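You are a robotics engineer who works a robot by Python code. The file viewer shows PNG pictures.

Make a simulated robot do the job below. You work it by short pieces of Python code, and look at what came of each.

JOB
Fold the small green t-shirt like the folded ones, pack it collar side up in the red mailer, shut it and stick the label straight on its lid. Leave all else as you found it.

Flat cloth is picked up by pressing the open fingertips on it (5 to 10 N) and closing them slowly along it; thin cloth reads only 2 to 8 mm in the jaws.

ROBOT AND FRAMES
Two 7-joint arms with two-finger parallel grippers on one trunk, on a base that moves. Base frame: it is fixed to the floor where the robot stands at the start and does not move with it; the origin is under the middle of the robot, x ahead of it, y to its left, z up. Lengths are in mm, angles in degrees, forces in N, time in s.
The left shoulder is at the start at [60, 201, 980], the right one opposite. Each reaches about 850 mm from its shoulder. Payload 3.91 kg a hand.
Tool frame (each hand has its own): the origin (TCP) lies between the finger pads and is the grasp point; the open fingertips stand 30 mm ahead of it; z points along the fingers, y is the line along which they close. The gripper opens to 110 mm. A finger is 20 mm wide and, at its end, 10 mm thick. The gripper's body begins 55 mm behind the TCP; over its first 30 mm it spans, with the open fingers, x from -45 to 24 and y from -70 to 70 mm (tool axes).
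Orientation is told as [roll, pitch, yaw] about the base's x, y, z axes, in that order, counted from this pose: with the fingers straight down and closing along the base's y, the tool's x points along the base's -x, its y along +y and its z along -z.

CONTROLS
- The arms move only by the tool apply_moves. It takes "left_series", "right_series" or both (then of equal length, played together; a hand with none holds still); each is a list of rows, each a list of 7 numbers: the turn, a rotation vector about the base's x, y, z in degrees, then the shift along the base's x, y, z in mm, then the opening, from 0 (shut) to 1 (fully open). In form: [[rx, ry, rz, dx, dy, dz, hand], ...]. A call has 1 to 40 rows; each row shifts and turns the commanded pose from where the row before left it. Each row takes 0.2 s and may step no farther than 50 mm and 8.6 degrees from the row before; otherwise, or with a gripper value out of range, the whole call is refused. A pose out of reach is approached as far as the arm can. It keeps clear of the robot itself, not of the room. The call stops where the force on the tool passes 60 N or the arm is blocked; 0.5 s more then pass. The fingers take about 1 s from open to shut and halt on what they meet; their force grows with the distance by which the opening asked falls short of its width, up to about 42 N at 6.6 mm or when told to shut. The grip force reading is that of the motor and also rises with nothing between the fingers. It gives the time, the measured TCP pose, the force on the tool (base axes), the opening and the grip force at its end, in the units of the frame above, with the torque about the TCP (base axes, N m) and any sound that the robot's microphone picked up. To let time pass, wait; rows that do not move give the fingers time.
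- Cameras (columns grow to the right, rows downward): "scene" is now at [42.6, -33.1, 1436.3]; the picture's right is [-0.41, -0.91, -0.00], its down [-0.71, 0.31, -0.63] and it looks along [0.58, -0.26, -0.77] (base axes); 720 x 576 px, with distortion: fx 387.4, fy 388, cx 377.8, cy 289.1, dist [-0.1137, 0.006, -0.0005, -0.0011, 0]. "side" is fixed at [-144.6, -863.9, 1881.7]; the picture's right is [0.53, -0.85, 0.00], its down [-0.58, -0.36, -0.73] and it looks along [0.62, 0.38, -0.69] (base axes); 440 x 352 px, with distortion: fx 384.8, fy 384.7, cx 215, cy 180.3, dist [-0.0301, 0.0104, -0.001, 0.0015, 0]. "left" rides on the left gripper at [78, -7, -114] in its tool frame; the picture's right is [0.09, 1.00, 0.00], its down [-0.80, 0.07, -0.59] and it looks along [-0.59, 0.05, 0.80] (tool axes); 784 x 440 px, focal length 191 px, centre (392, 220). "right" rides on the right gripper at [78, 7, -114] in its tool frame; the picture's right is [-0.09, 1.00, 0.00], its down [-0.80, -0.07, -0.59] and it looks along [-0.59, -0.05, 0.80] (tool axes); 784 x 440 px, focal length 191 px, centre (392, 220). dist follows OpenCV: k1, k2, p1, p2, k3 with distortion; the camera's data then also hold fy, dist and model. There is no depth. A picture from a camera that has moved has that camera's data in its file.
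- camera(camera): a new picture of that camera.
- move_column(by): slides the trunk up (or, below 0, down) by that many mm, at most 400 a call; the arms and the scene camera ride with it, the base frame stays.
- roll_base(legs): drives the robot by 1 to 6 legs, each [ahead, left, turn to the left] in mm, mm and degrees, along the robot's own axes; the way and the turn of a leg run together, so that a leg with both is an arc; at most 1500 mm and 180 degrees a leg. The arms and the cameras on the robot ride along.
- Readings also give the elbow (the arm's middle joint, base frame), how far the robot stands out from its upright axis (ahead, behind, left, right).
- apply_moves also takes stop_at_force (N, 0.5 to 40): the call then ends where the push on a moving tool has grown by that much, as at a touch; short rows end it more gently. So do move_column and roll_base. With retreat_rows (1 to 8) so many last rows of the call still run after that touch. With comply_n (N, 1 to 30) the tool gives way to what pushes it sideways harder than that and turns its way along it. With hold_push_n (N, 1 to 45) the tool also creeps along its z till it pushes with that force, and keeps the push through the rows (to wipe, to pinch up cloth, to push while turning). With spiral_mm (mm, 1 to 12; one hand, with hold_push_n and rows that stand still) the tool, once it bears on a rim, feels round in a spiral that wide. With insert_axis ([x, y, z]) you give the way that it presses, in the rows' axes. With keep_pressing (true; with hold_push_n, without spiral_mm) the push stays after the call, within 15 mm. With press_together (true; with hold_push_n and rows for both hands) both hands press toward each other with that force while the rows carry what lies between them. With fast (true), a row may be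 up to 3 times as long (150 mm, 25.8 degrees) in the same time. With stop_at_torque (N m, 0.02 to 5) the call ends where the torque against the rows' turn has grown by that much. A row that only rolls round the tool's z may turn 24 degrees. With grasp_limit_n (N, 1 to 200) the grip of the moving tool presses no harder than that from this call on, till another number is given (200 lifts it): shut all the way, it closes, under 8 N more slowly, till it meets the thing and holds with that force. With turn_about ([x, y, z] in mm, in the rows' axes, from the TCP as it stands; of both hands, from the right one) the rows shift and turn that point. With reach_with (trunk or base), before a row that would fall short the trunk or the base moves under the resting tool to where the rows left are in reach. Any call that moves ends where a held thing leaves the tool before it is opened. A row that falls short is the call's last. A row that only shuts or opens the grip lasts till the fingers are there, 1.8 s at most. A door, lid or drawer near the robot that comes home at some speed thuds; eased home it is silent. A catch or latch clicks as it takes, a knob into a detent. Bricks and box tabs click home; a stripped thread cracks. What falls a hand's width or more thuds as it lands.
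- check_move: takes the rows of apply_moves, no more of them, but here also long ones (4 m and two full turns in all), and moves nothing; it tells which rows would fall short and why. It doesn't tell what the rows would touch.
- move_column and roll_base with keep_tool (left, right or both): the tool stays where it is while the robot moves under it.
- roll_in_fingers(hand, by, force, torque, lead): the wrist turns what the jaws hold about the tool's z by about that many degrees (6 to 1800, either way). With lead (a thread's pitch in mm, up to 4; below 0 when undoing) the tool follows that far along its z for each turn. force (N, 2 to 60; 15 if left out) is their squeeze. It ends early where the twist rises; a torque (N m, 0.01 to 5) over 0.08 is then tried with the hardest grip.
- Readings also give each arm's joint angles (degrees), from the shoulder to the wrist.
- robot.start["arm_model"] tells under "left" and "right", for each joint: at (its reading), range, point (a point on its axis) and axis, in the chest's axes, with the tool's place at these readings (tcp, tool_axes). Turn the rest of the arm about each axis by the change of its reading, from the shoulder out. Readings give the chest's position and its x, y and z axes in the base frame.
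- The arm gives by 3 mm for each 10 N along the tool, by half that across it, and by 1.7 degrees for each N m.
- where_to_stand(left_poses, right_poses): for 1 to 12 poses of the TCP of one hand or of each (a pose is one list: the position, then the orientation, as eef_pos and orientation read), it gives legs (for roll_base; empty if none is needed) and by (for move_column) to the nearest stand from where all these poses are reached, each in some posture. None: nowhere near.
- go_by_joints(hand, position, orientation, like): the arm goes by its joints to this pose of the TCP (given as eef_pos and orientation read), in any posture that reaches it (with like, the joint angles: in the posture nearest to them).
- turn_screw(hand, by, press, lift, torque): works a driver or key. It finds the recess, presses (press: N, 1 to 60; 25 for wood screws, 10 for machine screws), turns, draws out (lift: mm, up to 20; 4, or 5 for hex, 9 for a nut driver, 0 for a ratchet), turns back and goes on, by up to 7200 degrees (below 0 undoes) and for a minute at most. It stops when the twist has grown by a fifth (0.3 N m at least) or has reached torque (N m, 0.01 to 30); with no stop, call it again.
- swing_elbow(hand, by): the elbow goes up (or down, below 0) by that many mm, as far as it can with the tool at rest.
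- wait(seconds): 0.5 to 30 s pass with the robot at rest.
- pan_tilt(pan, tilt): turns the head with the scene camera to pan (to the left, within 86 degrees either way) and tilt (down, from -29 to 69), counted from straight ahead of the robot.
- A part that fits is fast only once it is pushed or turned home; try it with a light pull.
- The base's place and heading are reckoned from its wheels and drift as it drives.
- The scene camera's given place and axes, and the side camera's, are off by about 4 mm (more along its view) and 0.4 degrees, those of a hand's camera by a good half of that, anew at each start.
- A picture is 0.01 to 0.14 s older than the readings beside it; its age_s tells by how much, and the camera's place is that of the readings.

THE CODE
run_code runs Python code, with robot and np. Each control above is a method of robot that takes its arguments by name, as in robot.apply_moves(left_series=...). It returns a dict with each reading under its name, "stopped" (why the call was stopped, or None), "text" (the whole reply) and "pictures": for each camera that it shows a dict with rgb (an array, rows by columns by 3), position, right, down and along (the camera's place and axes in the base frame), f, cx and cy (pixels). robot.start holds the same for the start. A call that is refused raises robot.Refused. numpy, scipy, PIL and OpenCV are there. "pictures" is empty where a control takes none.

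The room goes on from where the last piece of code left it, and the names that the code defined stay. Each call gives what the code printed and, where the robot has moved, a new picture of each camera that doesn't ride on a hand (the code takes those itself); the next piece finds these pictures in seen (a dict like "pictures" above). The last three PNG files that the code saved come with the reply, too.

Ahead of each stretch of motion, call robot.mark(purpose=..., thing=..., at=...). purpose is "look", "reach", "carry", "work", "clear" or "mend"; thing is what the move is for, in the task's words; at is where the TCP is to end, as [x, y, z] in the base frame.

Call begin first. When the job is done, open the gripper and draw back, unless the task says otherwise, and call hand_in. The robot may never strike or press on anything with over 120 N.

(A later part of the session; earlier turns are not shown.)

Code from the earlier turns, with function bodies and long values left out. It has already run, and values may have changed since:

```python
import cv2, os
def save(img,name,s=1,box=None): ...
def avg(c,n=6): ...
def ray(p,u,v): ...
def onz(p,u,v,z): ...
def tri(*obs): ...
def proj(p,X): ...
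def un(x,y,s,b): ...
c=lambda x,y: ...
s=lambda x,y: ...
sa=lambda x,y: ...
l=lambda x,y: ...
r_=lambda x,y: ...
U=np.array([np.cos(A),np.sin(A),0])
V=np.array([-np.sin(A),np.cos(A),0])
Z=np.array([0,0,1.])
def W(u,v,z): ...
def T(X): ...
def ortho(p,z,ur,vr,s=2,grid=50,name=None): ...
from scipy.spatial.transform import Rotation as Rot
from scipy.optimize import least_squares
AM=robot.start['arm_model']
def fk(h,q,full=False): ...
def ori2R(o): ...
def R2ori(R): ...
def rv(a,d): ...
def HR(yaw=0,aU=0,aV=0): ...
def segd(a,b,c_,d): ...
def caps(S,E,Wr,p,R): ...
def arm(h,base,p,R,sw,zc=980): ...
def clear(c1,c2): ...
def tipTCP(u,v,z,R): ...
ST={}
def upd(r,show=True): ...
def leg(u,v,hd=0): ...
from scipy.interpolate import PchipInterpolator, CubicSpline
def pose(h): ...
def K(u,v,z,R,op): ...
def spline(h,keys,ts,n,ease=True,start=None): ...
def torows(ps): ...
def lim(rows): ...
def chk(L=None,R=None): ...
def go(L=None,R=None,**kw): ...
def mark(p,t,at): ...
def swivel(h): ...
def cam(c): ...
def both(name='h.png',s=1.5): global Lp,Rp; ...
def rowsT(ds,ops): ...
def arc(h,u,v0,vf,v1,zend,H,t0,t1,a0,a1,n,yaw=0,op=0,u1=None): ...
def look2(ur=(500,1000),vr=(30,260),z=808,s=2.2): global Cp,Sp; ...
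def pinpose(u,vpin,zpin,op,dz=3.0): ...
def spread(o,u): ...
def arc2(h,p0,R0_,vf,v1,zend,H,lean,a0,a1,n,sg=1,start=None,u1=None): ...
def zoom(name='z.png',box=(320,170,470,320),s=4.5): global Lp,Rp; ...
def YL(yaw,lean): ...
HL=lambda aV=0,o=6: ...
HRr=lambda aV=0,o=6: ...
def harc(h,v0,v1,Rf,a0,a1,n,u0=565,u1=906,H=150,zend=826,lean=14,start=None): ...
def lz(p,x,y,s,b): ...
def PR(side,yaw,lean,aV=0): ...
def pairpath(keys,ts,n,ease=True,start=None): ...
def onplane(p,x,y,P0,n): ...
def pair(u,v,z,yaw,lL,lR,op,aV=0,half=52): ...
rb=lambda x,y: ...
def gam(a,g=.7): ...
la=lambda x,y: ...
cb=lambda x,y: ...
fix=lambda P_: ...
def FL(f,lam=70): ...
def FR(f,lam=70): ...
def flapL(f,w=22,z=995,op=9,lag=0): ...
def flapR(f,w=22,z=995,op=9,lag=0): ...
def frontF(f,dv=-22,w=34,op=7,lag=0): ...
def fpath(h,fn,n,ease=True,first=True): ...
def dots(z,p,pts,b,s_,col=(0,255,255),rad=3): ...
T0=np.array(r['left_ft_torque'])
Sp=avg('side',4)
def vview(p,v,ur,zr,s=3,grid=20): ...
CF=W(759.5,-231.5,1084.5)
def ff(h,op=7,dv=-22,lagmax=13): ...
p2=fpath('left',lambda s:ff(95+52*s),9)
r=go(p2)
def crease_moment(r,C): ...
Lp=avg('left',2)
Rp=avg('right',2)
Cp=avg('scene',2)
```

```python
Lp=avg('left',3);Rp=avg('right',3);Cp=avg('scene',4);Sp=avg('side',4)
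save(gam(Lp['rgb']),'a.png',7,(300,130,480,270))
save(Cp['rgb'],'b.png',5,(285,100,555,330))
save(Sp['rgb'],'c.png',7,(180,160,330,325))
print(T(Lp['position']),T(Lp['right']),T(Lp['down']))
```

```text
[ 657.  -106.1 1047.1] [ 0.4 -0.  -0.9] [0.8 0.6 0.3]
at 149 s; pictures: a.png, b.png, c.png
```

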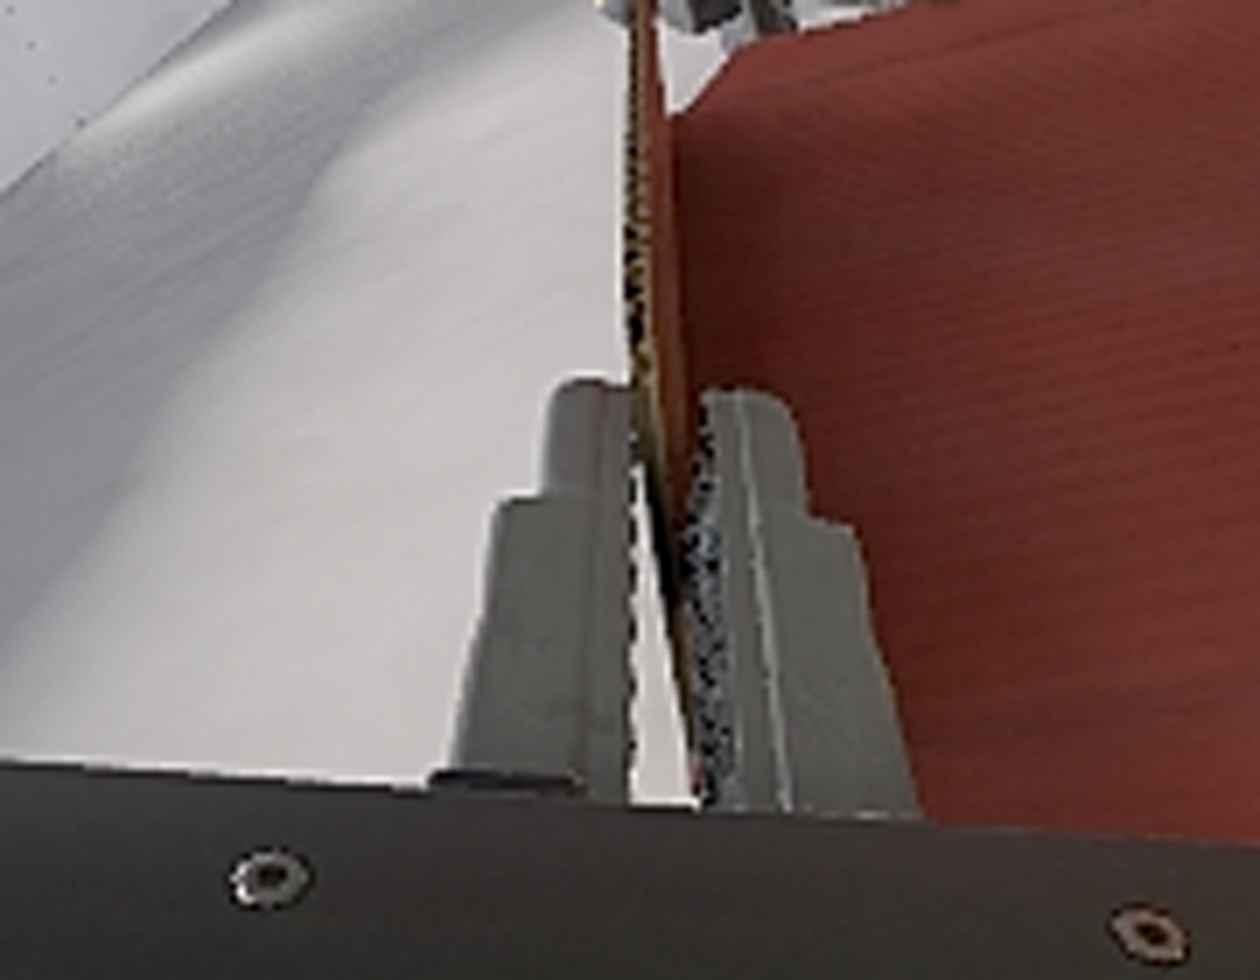

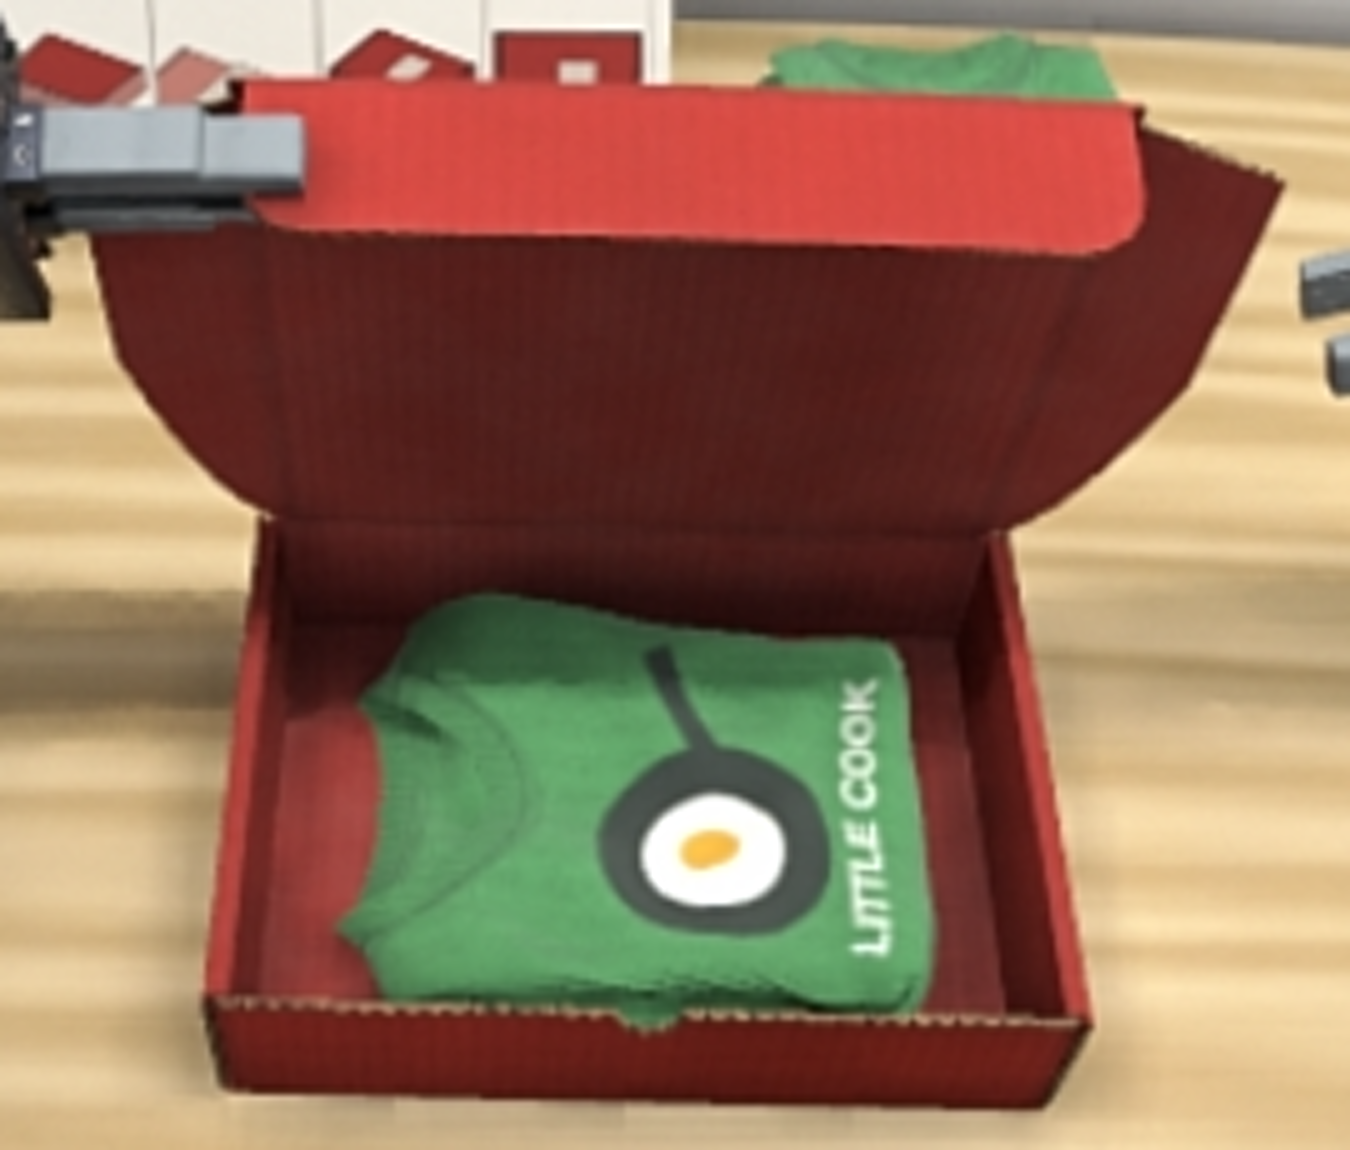

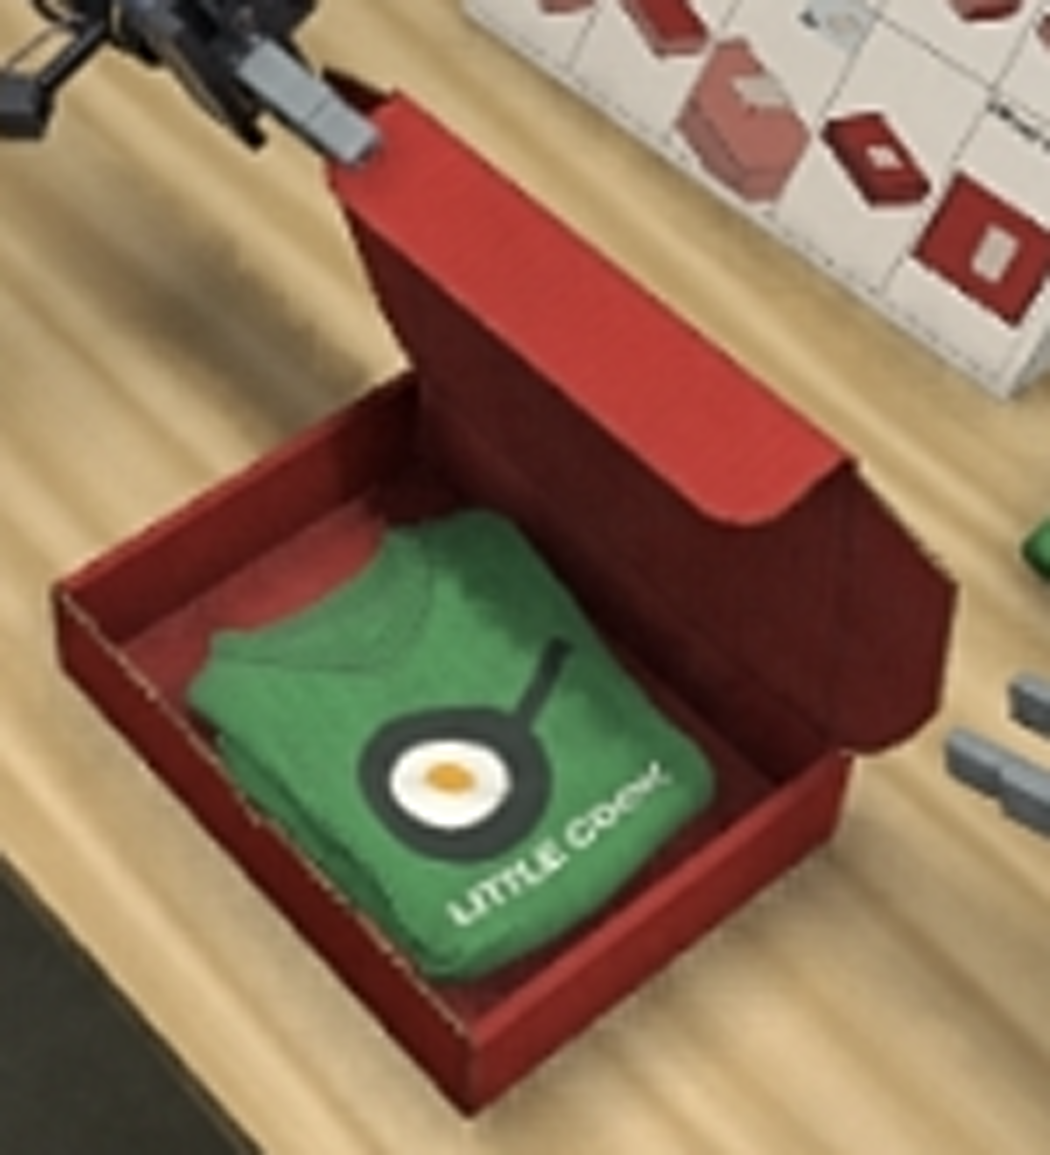

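```python
r=robot.camera(camera='left');print(r['text'])
cb=lambda x,y:(Cp,*un(x,y,5,(285,100)));sc=lambda x,y:(Sp,*un(x,y,7,(180,160)))
for n,o in dict(crL=[cb(243,80),sc(396,90)],crR=[cb(1130,104),sc(848,460)],earR=[cb(1285,184),sc(958,588)],FLt=[cb(205,997),sc(55,590)],FRt=[cb(1092,1025),sc(478,1040)],FRb=[cb(1046,1108),sc(470,1118)],BRt=[cb(1008,533),sc(853,757)],BLt=[cb(259,520),sc(412,368)]).items():
    X,e=tri(*o);print(n,T(X),e,' scene only:',T(onz(*o[0],865)) if n.endswith('t') else '')
```

```text
taken
crL [ 737.5 -238.4 1099.4] [1.8, 1.8]  scene only: 
crR [ 737.4 -497.2 1092.8] [1.0, 1.0]  scene only: 
earR [ 740.5 -554.  1066.2] [2.5, 2.5]  scene only: 
FLt [ 559.2 -216.6  880. ] [2.6, 2.6]  scene only: [ 570.9 -213.4  865. ]
FRt [ 552.7 -507.1  877.9] [2.9, 2.9]  scene only: [ 556.7 -512.1  865. ]
FRb [ 553.1 -508.2  815. ] [1.8, 1.8]  scene only: 
BRt [ 770.  -513.7  880.7] [2.2, 2.2]  scene only: [ 782.3 -520.2  865. ]
BLt [ 772.1 -223.4  884.6] [0.6, 0.6]  scene only: [ 790.5 -221.   865. ]
at 149 s; pictures: none, as the robot has not moved
```

```python
r=upd(robot.wait(seconds=0.5));print(r['left_ft_torque'])
print(T(onz(*cb(243,80),1083)),T(onz(*cb(1130,104),1083)))
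for z in (1060,1066,1072): print(z,T(onz(*cb(310,228),z)),T(onz(*cb(1070,254),z)))
p,R=pose('left');print('finger top corners in picture',(proj(Cp,[p+R@np.array([x,y,30]) for x in(-10,10) for y in (-13,13)])-[285,100]+.5)*5)
```

```text
t 149.2 stopped None base [91.4, -345.7, -19.6] chest [92.6, -346.5, 978.6]
left T [ 727.2 -221.8 1074.4] tip [ 726.8 -251.8 1074.4] ori [-90.0, -26.1, -19.8] F [-0.7  0.8  2.6] open 7.2 grip 4.8 q [25.7, 39.5, 31.6, 83.7, 53.9, 72.8, -49.2] elb [ 454.9   79.4 1192. ]
right T [ 749.4 -612.2 1010.3] tip [ 749.7 -584.  1000. ] ori [0.8, -69.9, 69.5] F [ 0.6  0.  -1.4] open 28.2 grip 0.0 q [-127.2, -63.5, -99.5, 51.7, -13.1, 96.7, -83.5] elb [ 437.1 -778.1 1038. ]
[-0.05, 0.12, 0.0]
[ 759.5 -236.6 1083. ] [ 750.4 -503.1 1083. ]
1060 [ 718.7 -256.7 1060. ] [ 708.  -481.7 1060. ]
1066 [ 710.8 -257.4 1066. ] [ 700.4 -478.7 1066. ]
1072 [ 703.  -258.1 1072. ] [ 692.7 -475.7 1072. ]
finger top corners in picture [[288.2 116.5]
 [296.1 161.1]
 [286.8 180.7]
 [294.8 223. ]]
at 149 s; pictures: scene, side
```

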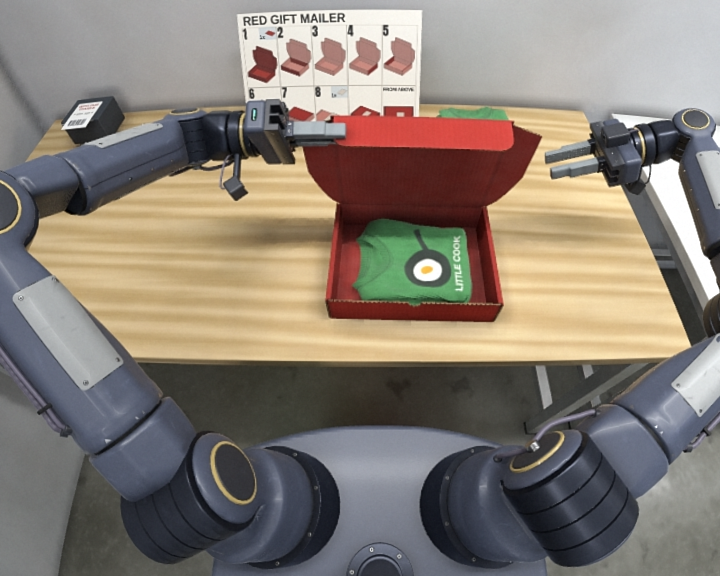

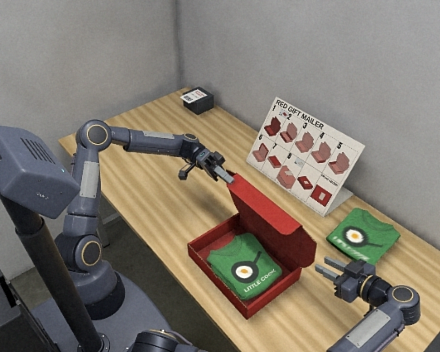

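```python
CF=W(760.3,-229.8,1082.2);BY=rv(Z,-1.0)
def fc(h,op=0,dv=-22,w=34.6): return frontF(h,dv=dv,w=w,op=op)
st=(*pose('left'),7)
p1=[st]+[ (st[0]+(fc(116)[0]-st[0])*k,st[1],0.) for k in (.0,.35,.8,1,1)]
r=go(p1);print('moment',crease_moment(r,CF))
if r['stopped'] is None and abs(r['left_ft_force'][2])<20:
    p2=fpath('left',lambda s:fc(116+33*s),7,first=False)
    r=go(p2);print('moment',crease_moment(r,CF))
Lp=avg('left',2);Rp=avg('right',2)
save(np.hstack([vview(Lp,-232,(660,820),(940,1130),4),vview(Rp,-503,(660,820),(940,1130),4)]),'z.png')
```

```text
t 150.5 stopped None base [91.4, -345.7, -19.6] chest [92.5, -346.7, 978.7]
left T [ 728.7 -221.8 1066.8] tip [ 728.3 -251.8 1066.8] ori [-90.0, -25.9, -19.8] F [-1.  -0.9  3.3] open 1.9 grip 31.4 q [25.8, 40.3, 31.3, 83.7, 53.7, 72.7, -49.8] elb [ 457.8   80.4 1188. ]
right T [ 749.3 -612.5 1010.5] tip [ 749.7 -584.3 1000.2] ori [0.8, -69.9, 69.5] F [ 0.7 -0.2 -1.3] open 28.2 grip 0.0 q [-127.1, -63.5, -99.5, 51.7, -13.1, 96.6, -83.5] elb [ 437.5 -779.1 1038. ]
  >> ["left joints allow a turn about the tool's z of: [190.0, -230.0]"]
moment 0.23293848227976957
t 152.4 stopped None base [91.4, -345.7, -19.6] chest [92.5, -346.6, 978.6]
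left T [ 742.7 -222.3 1052.6] tip [ 742.3 -252.3 1052.8] ori [-90.7, -59.0, -19.3] F [-0.9 -0.4  4. ] open 1.8 grip 31.3 q [28.1, 45.2, 36.1, 80.6, 49.1, 70.9, -81.4] elb [ 472.5   89.7 1164. ]
right T [ 749.4 -612.3 1010.3] tip [ 749.7 -584.1 1000. ] ori [0.8, -69.9, 69.5] F [ 0.7 -0.1 -1.3] open 28.2 grip 0.1 q [-127.2, -63.5, -99.5, 51.7, -13.1, 96.6, -83.5] elb [ 437.1 -778.1 1038. ]
  >> ["left joints allow a turn about the tool's z of: [160.0, -260.0]"]
moment 0.2300893939909507
at 152 s; pictures: scene, side, z.png
```

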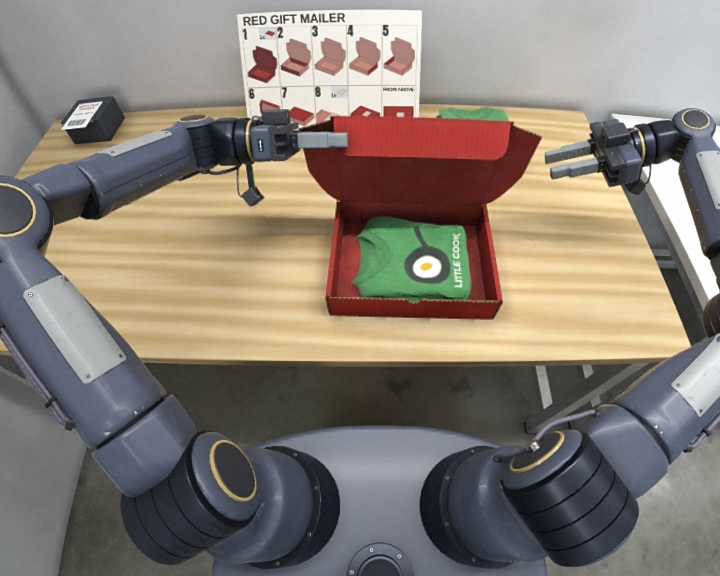

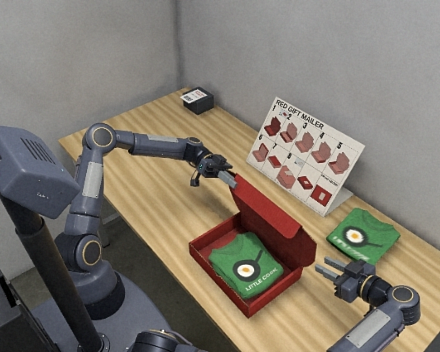

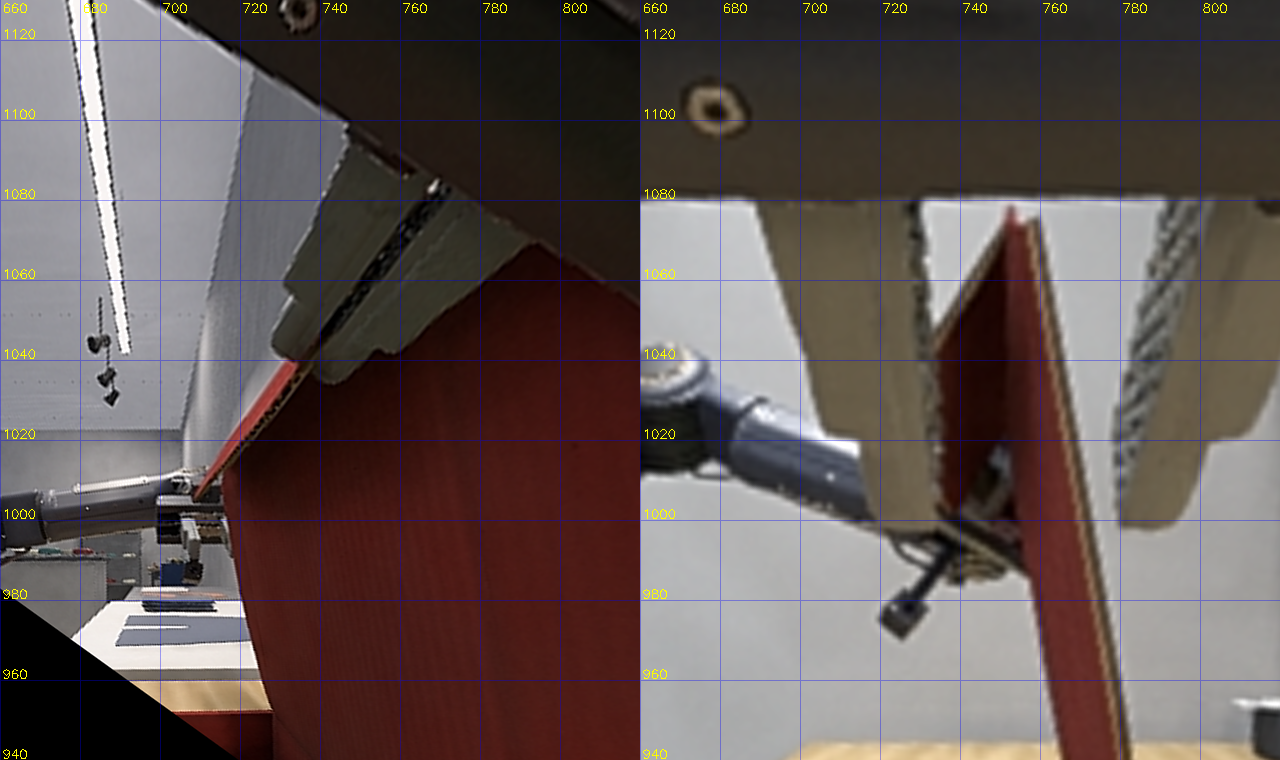

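```python
p2=fpath('left',lambda s:fc(149-26*s),5,first=False)
r=go(p2);print('moment',crease_moment(r,CF),r['left_ft_torque'])
r=upd(robot.wait(seconds=0.5));print('moment',crease_moment(r,CF),r['left_ft_torque'])
Lp=avg('left',2);Rp=avg('right',2)
save(np.hstack([vview(Lp,-232,(660,820),(940,1130),4),vview(Rp,-503,(660,820),(940,1130),4)]),'z.png')
```

```text
t 153.8 stopped None base [91.4, -345.7, -19.6] chest [92.6, -346.7, 978.6]
left T [ 731.5 -221.8 1062.9] tip [ 731.  -251.8 1062.9] ori [-90.1, -33.1, -19.9] F [-0.1 -0.7  3.2] open 1.8 grip 31.4 q [26.6, 41.5, 32.7, 83.1, 52.5, 72.3, -56.7] elb [ 461.8   83.9 1182. ]
right T [ 749.5 -612.4 1010.2] tip [ 749.8 -584.3  999.9] ori [0.8, -69.9, 69.5] F [ 1.  -0.1 -1.6] open 28.2 grip 0.1 q [-127.2, -63.5, -99.5, 51.7, -13.1, 96.7, -83.5] elb [ 437.1 -778.1 1038. ]
  >> ["left joints allow a turn about the tool's z of: [190.0, -230.0]"]
moment 0.10277215858040872 [-0.06, 0.03, -0.01]
t 154.3 stopped None base [91.4, -345.7, -19.6] chest [92.6, -346.7, 978.6]
left T [ 731.4 -221.9 1062.9] tip [ 730.9 -251.9 1063. ] ori [-90.2, -33.0, -19.9] F [-0.1 -0.8  3. ] open 1.8 grip 31.3 q [26.6, 41.5, 32.7, 83.1, 52.5, 72.3, -56.7] elb [ 462.2   83.  1182. ]
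right T [ 749.5 -612.3 1010.3] tip [ 749.8 -584.2 1000. ] ori [0.8, -69.9, 69.5] F [ 0.8 -0.1 -1.4] open 28.2 grip 0.1 q [-127.2, -63.5, -99.5, 51.7, -13.1, 96.6, -83.5] elb [ 437.1 -778.1 1038. ]
moment 0.10286220824792333 [-0.07, 0.04, -0.02]
at 154 s; pictures: scene, side, z.png
```

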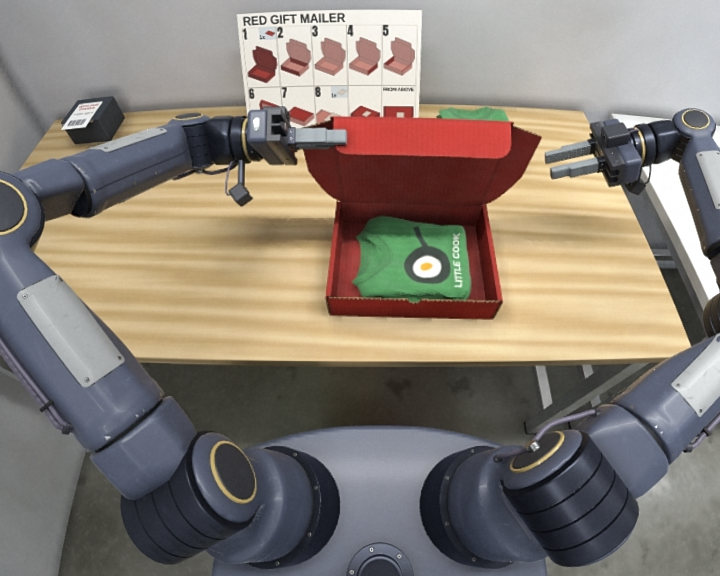

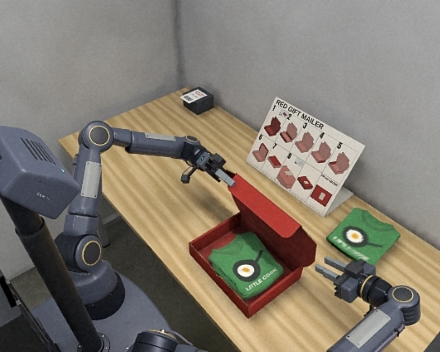

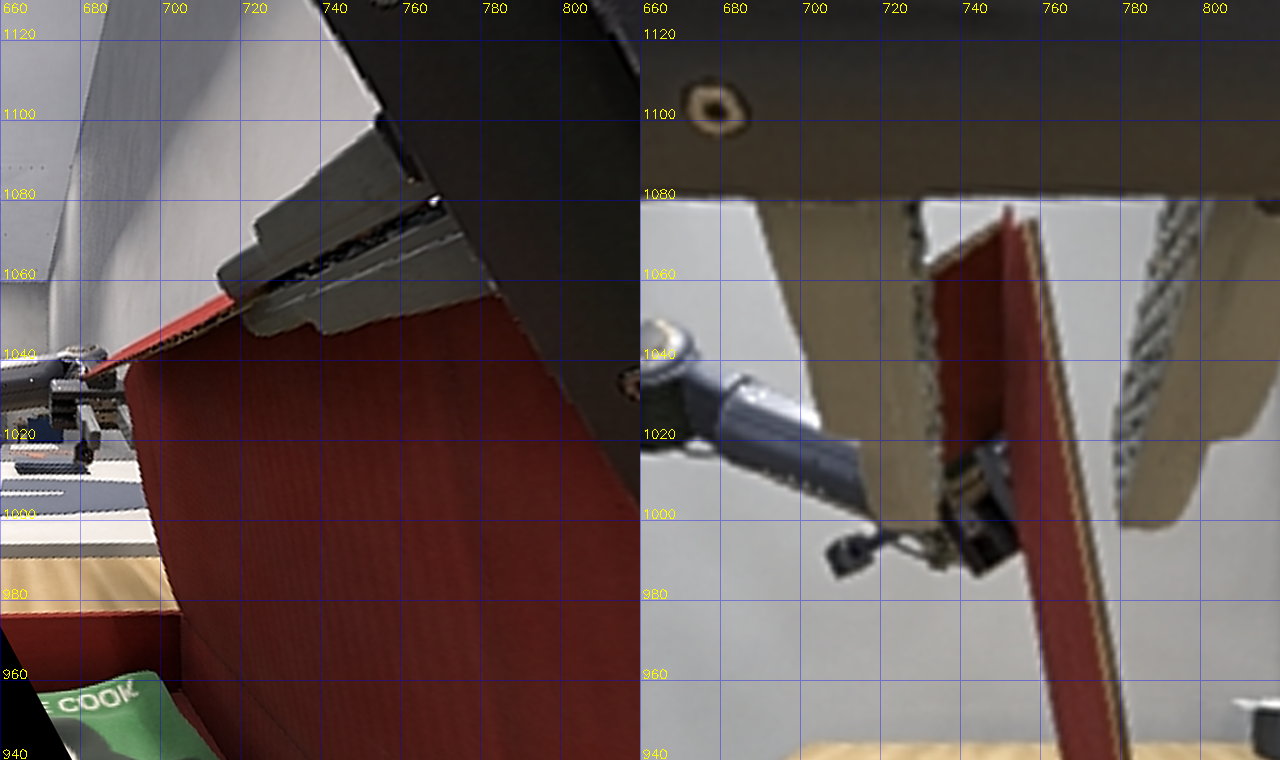

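```python
hh=PchipInterpolator([0,.45,.55,1],[123,157.5,157.5,113])
pL=fpath('left',lambda s:fc(float(hh(s))),18,ease=False,first=False)
pR=spline('right',[K(680,-610,1020,FR(0),28),K(470,-540,1075,FR(0),28)],[.25,1],18)
r=chk(pL,pR)
if 'every row' in r['text']:
    mark('work',"red mailer: fold the lid's front flap in",fc(113)[0])
    r=go(pL,pR);print('moment',crease_moment(r,CF),r['left_ft_torque'])
```

```text
L (np.float64(5.8), np.float64(9.5))
R (np.float64(22.5), np.float64(0.1))
every row is in reach
Traceback (most recent call last):
  File "code66", line 8, in <module>
    r=go(pL,pR);print('moment',crease_moment(r,CF),r['left_ft_torque'])
  File "code10", line 36, in go
    r=robot.apply_moves(**kw)
Refused: row 18 steps farther than a row can; nothing moved
at 154 s; pictures: scene, side
```

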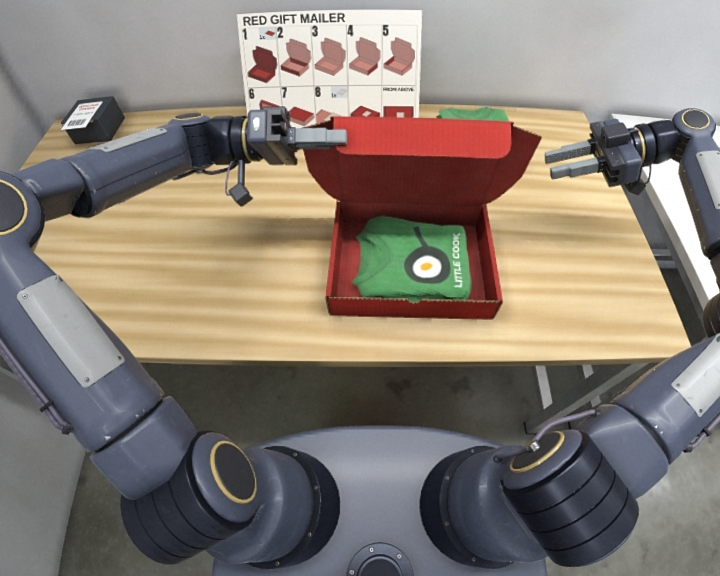

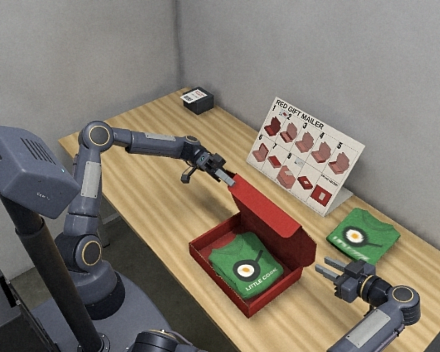

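```python
hh=PchipInterpolator([0,.4,.5,.95,1],[123,157.5,157.5,114,113])
pL=fpath('left',lambda s:fc(float(hh(s))),20,ease=False,first=False)
pR=spline('right',[K(680,-610,1020,FR(0),28),K(470,-540,1075,FR(0),28)],[.25,1],20)
print(lim(torows(pL)))
mark('work',"red mailer: fold the lid's front flap in",fc(113)[0])
r=go(pL,pR);print('moment',crease_moment(r,CF),r['left_ft_torque'])
```

```text
(np.float64(4.5), np.float64(7.4))
t 158.6 stopped None base [91.4, -345.7, -19.6] chest [91.7, -346.4, 978.1]
left T [ 729.  -221.3 1067.9] tip [ 728.6 -251.3 1067.9] ori [-90.0, -23.0, -19.8] F [-0.2 -1.1  2.5] open 1.8 grip 31.4 q [26.0, 40.5, 31.7, 83.3, 53.4, 72.8, -46.5] elb [ 458.7   80.7 1187. ]
right T [ 469.6 -568.4 1085.7] tip [ 470.1 -540.2 1075.4] ori [-0.4, -70.0, 70.5] F [ 0.9 -0.4 -1.7] open 28.2 grip 0.0 q [-68.4, -49.3, -62.9, 108.8, 6.0, 86.0, -78.2] elb [ 160.3 -797.2 1103. ]
  >> ["left joints allow a turn about the tool's z of: [200.0, -220.0]", "right joints allow a turn about the tool's z of: [300.0, -140.0]"]
moment 0.08471874083559322 [-0.02, 0.01, 0.07]
at 159 s; pictures: scene, side
```

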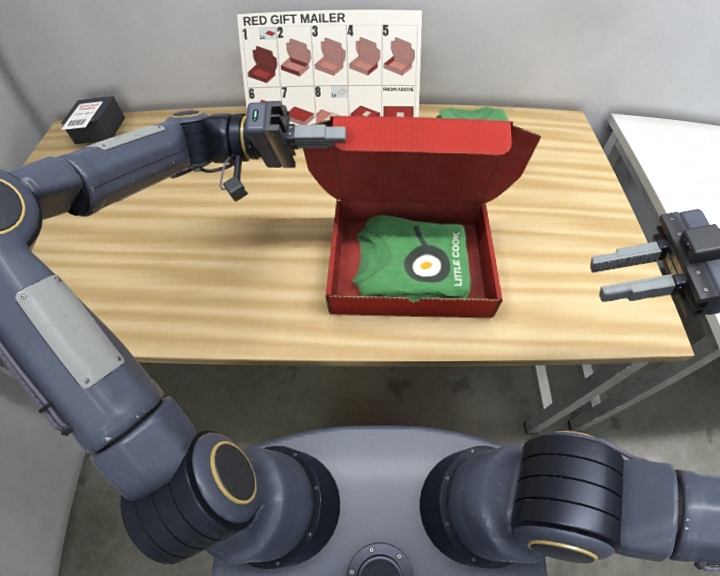

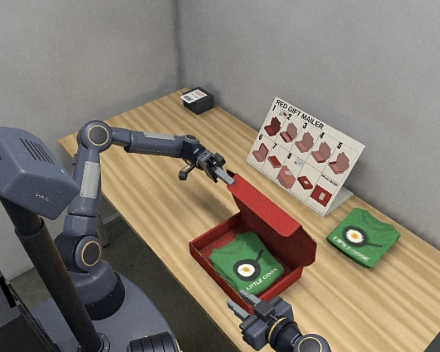

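```python
p2=fpath('left',lambda s:fc(113-15*s),3,first=False)
r=go(p2);print('moment',crease_moment(r,CF),r['left_ft_torque'])
Lp=avg('left',2);Rp=avg('right',2);Cp=avg('scene',3)
save(np.hstack([vview(Lp,-232,(640,820),(790,1130),3),vview(Rp,-503,(640,820),(790,1130),3)]),'z.png')
```

```text
t 159.7 stopped None base [91.4, -345.7, -19.6] chest [91.9, -346.2, 978.1]
left T [ 726.  -221.5 1076.2] tip [ 725.6 -251.5 1076.1] ori [-89.8, -8.0, -19.8] F [0.4 0.7 1.3] open 1.8 grip 30.9 q [24.6, 38.7, 29.7, 83.7, 54.9, 73.6, -31.2] elb [ 453.1   75.6 1196. ]
right T [ 469.6 -568.4 1085.4] tip [ 470.1 -540.2 1075.1] ori [-0.4, -70.0, 70.5] F [ 0.8 -0.4 -1.4] open 28.2 grip 0.1 q [-68.4, -49.4, -62.9, 108.8, 5.9, 86.1, -78.2] elb [ 159.3 -797.6 1103. ]
  >> ["left joints allow a turn about the tool's z of: [210.0, -210.0]"]
moment 0.01677965546812541 [-0.02, -0.02, 0.0]
at 160 s; pictures: scene, side, z.png
```

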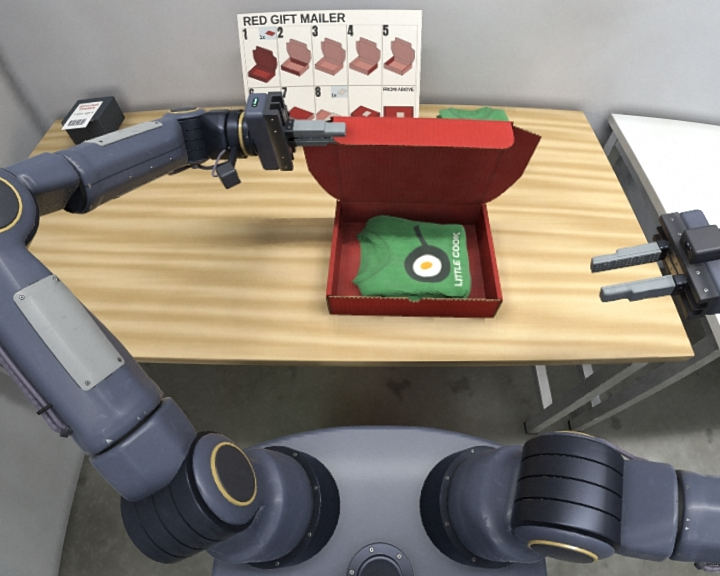

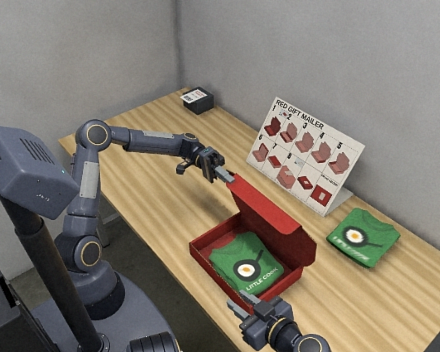

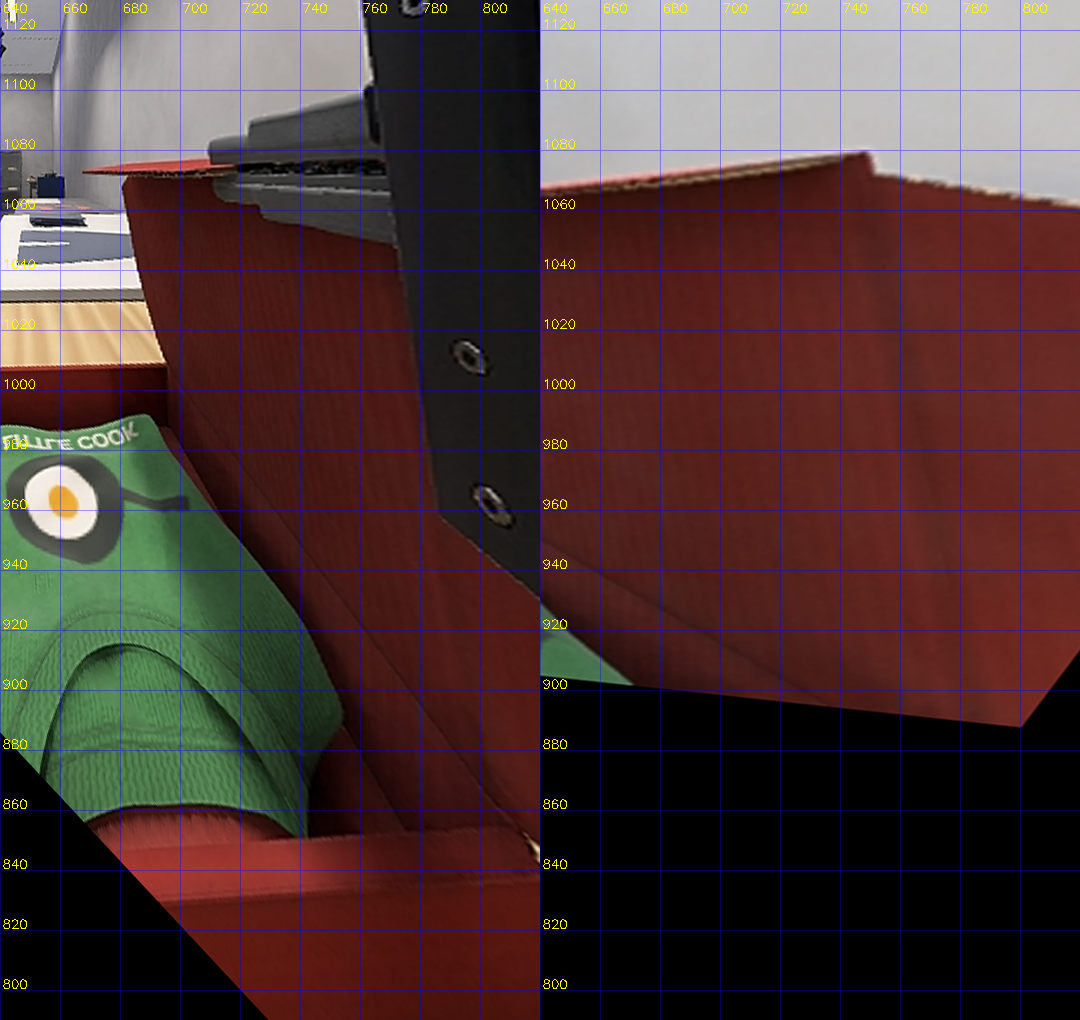

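```python
def chest():
    return np.array(ST['chest position']),np.array(ST['chest axes']).T
def fkw(h,q):
    c0,Rc=chest();t,R,pts=fk(h,q,True);return c0+Rc@t,Rc@R,c0+pts@Rc.T
def ik(h,p,R,q0,wq=.02):
    lo,hi=np.array(AM[h]['range']).T
    def f(q):
        t,Rt,_=fkw(h,q);return np.r_[t-p,200*Rot.from_matrix(Rt@R.T).as_rotvec(),wq*(q-q0)]
    s=least_squares(f,np.clip(q0,lo+1,hi-1),bounds=(lo,hi));return s.x,np.linalg.norm(s.fun[:6])
q0=np.array(ST['right_joint angles']);print(T(fkw('right',q0)[0]),T(ST['right_eef_pos']))
for tip in [(470,-540,1075),(540,-560,1060),(600,-590,1050)]:
    p,R,_=K(*tip,FR(0),28)
    for like in ([0,15,-20,100,-30,100,-60],[20,20,20,95,-30,100,-80],[-20,15,10,100,-50,100,-60],[50,30,50,95,-10,90,-80]):
        q,e=ik('right',p,R,np.array(like,float))
        path=np.array([T(fkw('right',q0+(q-q0)*s)[0]) for s in np.linspace(0,1,11)])
        print(tip,q,round(e,1),'elb',T(fkw('right',q)[2][3]),'min',path.min(0),'max',path.max(0))
```

```text
[ 468.  -567.  1086.6] [ 469.6 -568.4 1085.4]
(470, -540, 1075) [   5.5   -4.   -33.6  108.5   36.7  106.7 -127.6] 0.0 elb [ 232.  -611.1 1296.1] min [ 438.4 -573.  1085.3] max [ 469.6 -561.3 1111.2]
(470, -540, 1075) [  37.7   -3.3   -3.2  108.5   37.6  108.1 -129.5] 0.0 elb [ 240.2 -602.2 1299.6] min [ 427.4 -575.5 1085.3] max [ 469.6 -551.9 1124.2]
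(470, -540, 1075) [   9.8   -3.9  -29.6  108.5   36.9  106.9 -127.9] 0.0 elb [ 233.3 -609.6 1296.7] min [ 436.8 -573.5 1085.3] max [ 469.6 -560.3 1113.1]
(470, -540, 1075) [  67.2   -3.7   24.8  108.5   38.4  109.3 -131.2] 0.0 elb [ 247.4 -594.7 1302.2] min [ 419.6 -577.2 1085.3] max [ 469.6 -541.3 1134.6]
(540, -560, 1060) [  18.5    9.2  -20.4   97.3   41.7  106.8 -129. ] 0.0 elb [ 306.7 -628.7 1286.2] min [ 453.9 -588.2 1070.3] max [ 539.6 -562.7 1131.2]
(540, -560, 1060) [  45.3    8.8   10.    97.3   39.   103.8 -125.4] 0.0 elb [ 291.8 -647.2 1279.8] min [ 448.  -588.2 1070.3] max [ 539.6 -550.6 1141.8]
(540, -560, 1060) [  25.     8.9  -13.    97.3   41.   106.  -128.1] 0.0 elb [ 302.8 -633.4 1284.7] min [ 452.3 -588.2 1070.3] max [ 539.6 -560.1 1133.8]
(540, -560, 1060) [  79.1   12.5   50.2   97.3   34.    99.2 -119.1] 0.0 elb [ 269.1 -678.9 1263.8] min [ 443.8 -588.2 1070.3] max [ 539.6 -530.3 1147.3]
(600, -590, 1050) [  28.3   19.9   -9.1   83.2   43.1  107.9 -125.3] 0.0 elb [ 356.5 -658.7 1258.6] min [ 461.9 -618.2 1060.3] max [ 599.6 -567.  1152.7]
(600, -590, 1050) [  52.5   21.    24.    83.2   35.4  102.1 -117.9] 0.0 elb [ 328.8 -696.9 1242.1] min [ 458.8 -618.2 1060.3] max [ 599.6 -550.2 1159. ]
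(600, -590, 1050) [  36.9   19.7    2.7   83.2   40.5  105.8 -122.8] 0.0 elb [ 346.3 -672.  1254.1] min [ 460.5 -618.2 1060.3] max [ 599.6 -562.2 1155.7]
(600, -590, 1050) [  78.1   33.2   67.4   83.2   18.4   93.9 -101.6] 0.0 elb [ 292.6 -765.4 1182.2] min [ 460.  -618.2 1052.3] max [ 601.9 -517.3 1153.6]
at 160 s; pictures: none, as the robot has not moved
```

```python
p,R,_=K(570,-575,1055,FR(0),28)
q,e=ik('right',p,R,np.array([52,21,24,86,35,102,-118.]));print(q,e)
mark('reach',"red mailer: lid's right flap",K(765,-535,1000,FR(0),28)[0])
r=upd(robot.go_by_joints(hand='right',position=[float(x) for x in p],orientation=[float(x) for x in R2ori(R)],like=[float(x) for x in q]))
Cp=avg('scene',4);Rp=avg('right',3);Lp=avg('left',3)
save(Cp['rgb'],'b.png',5,(285,100,555,330));save(gam(np.rot90(Rp['rgb'],2)),'a.png',2)
```

```text
[  54.5   15.2   23.5   90.6   36.7  102.  -120.9] 0.0014447791318366009
t 164.1 stopped None base [91.4, -345.7, -19.6] chest [92.2, -346.4, 978.8]
left T [ 725.8 -221.8 1076.3] tip [ 725.4 -251.8 1076.2] ori [-89.8, -8.0, -19.8] F [ 0.1 -0.8  1.4] open 1.8 grip 30.6 q [24.6, 38.7, 29.8, 83.9, 54.9, 73.5, -31.4] elb [ 453.1   75.6 1197. ]
right T [ 569.6 -603.2 1064.9] tip [ 570.  -575.  1054.7] ori [0.6, -70.2, 69.5] F [ 0.8  0.3 -1.5] open 28.2 grip 0.1 q [53.4, 14.6, 21.8, 91.2, 37.1, 102.1, -121.3] elb [ 306.8 -675.9 1263. ]
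at 164 s; pictures: scene, side, b.png, a.png
```

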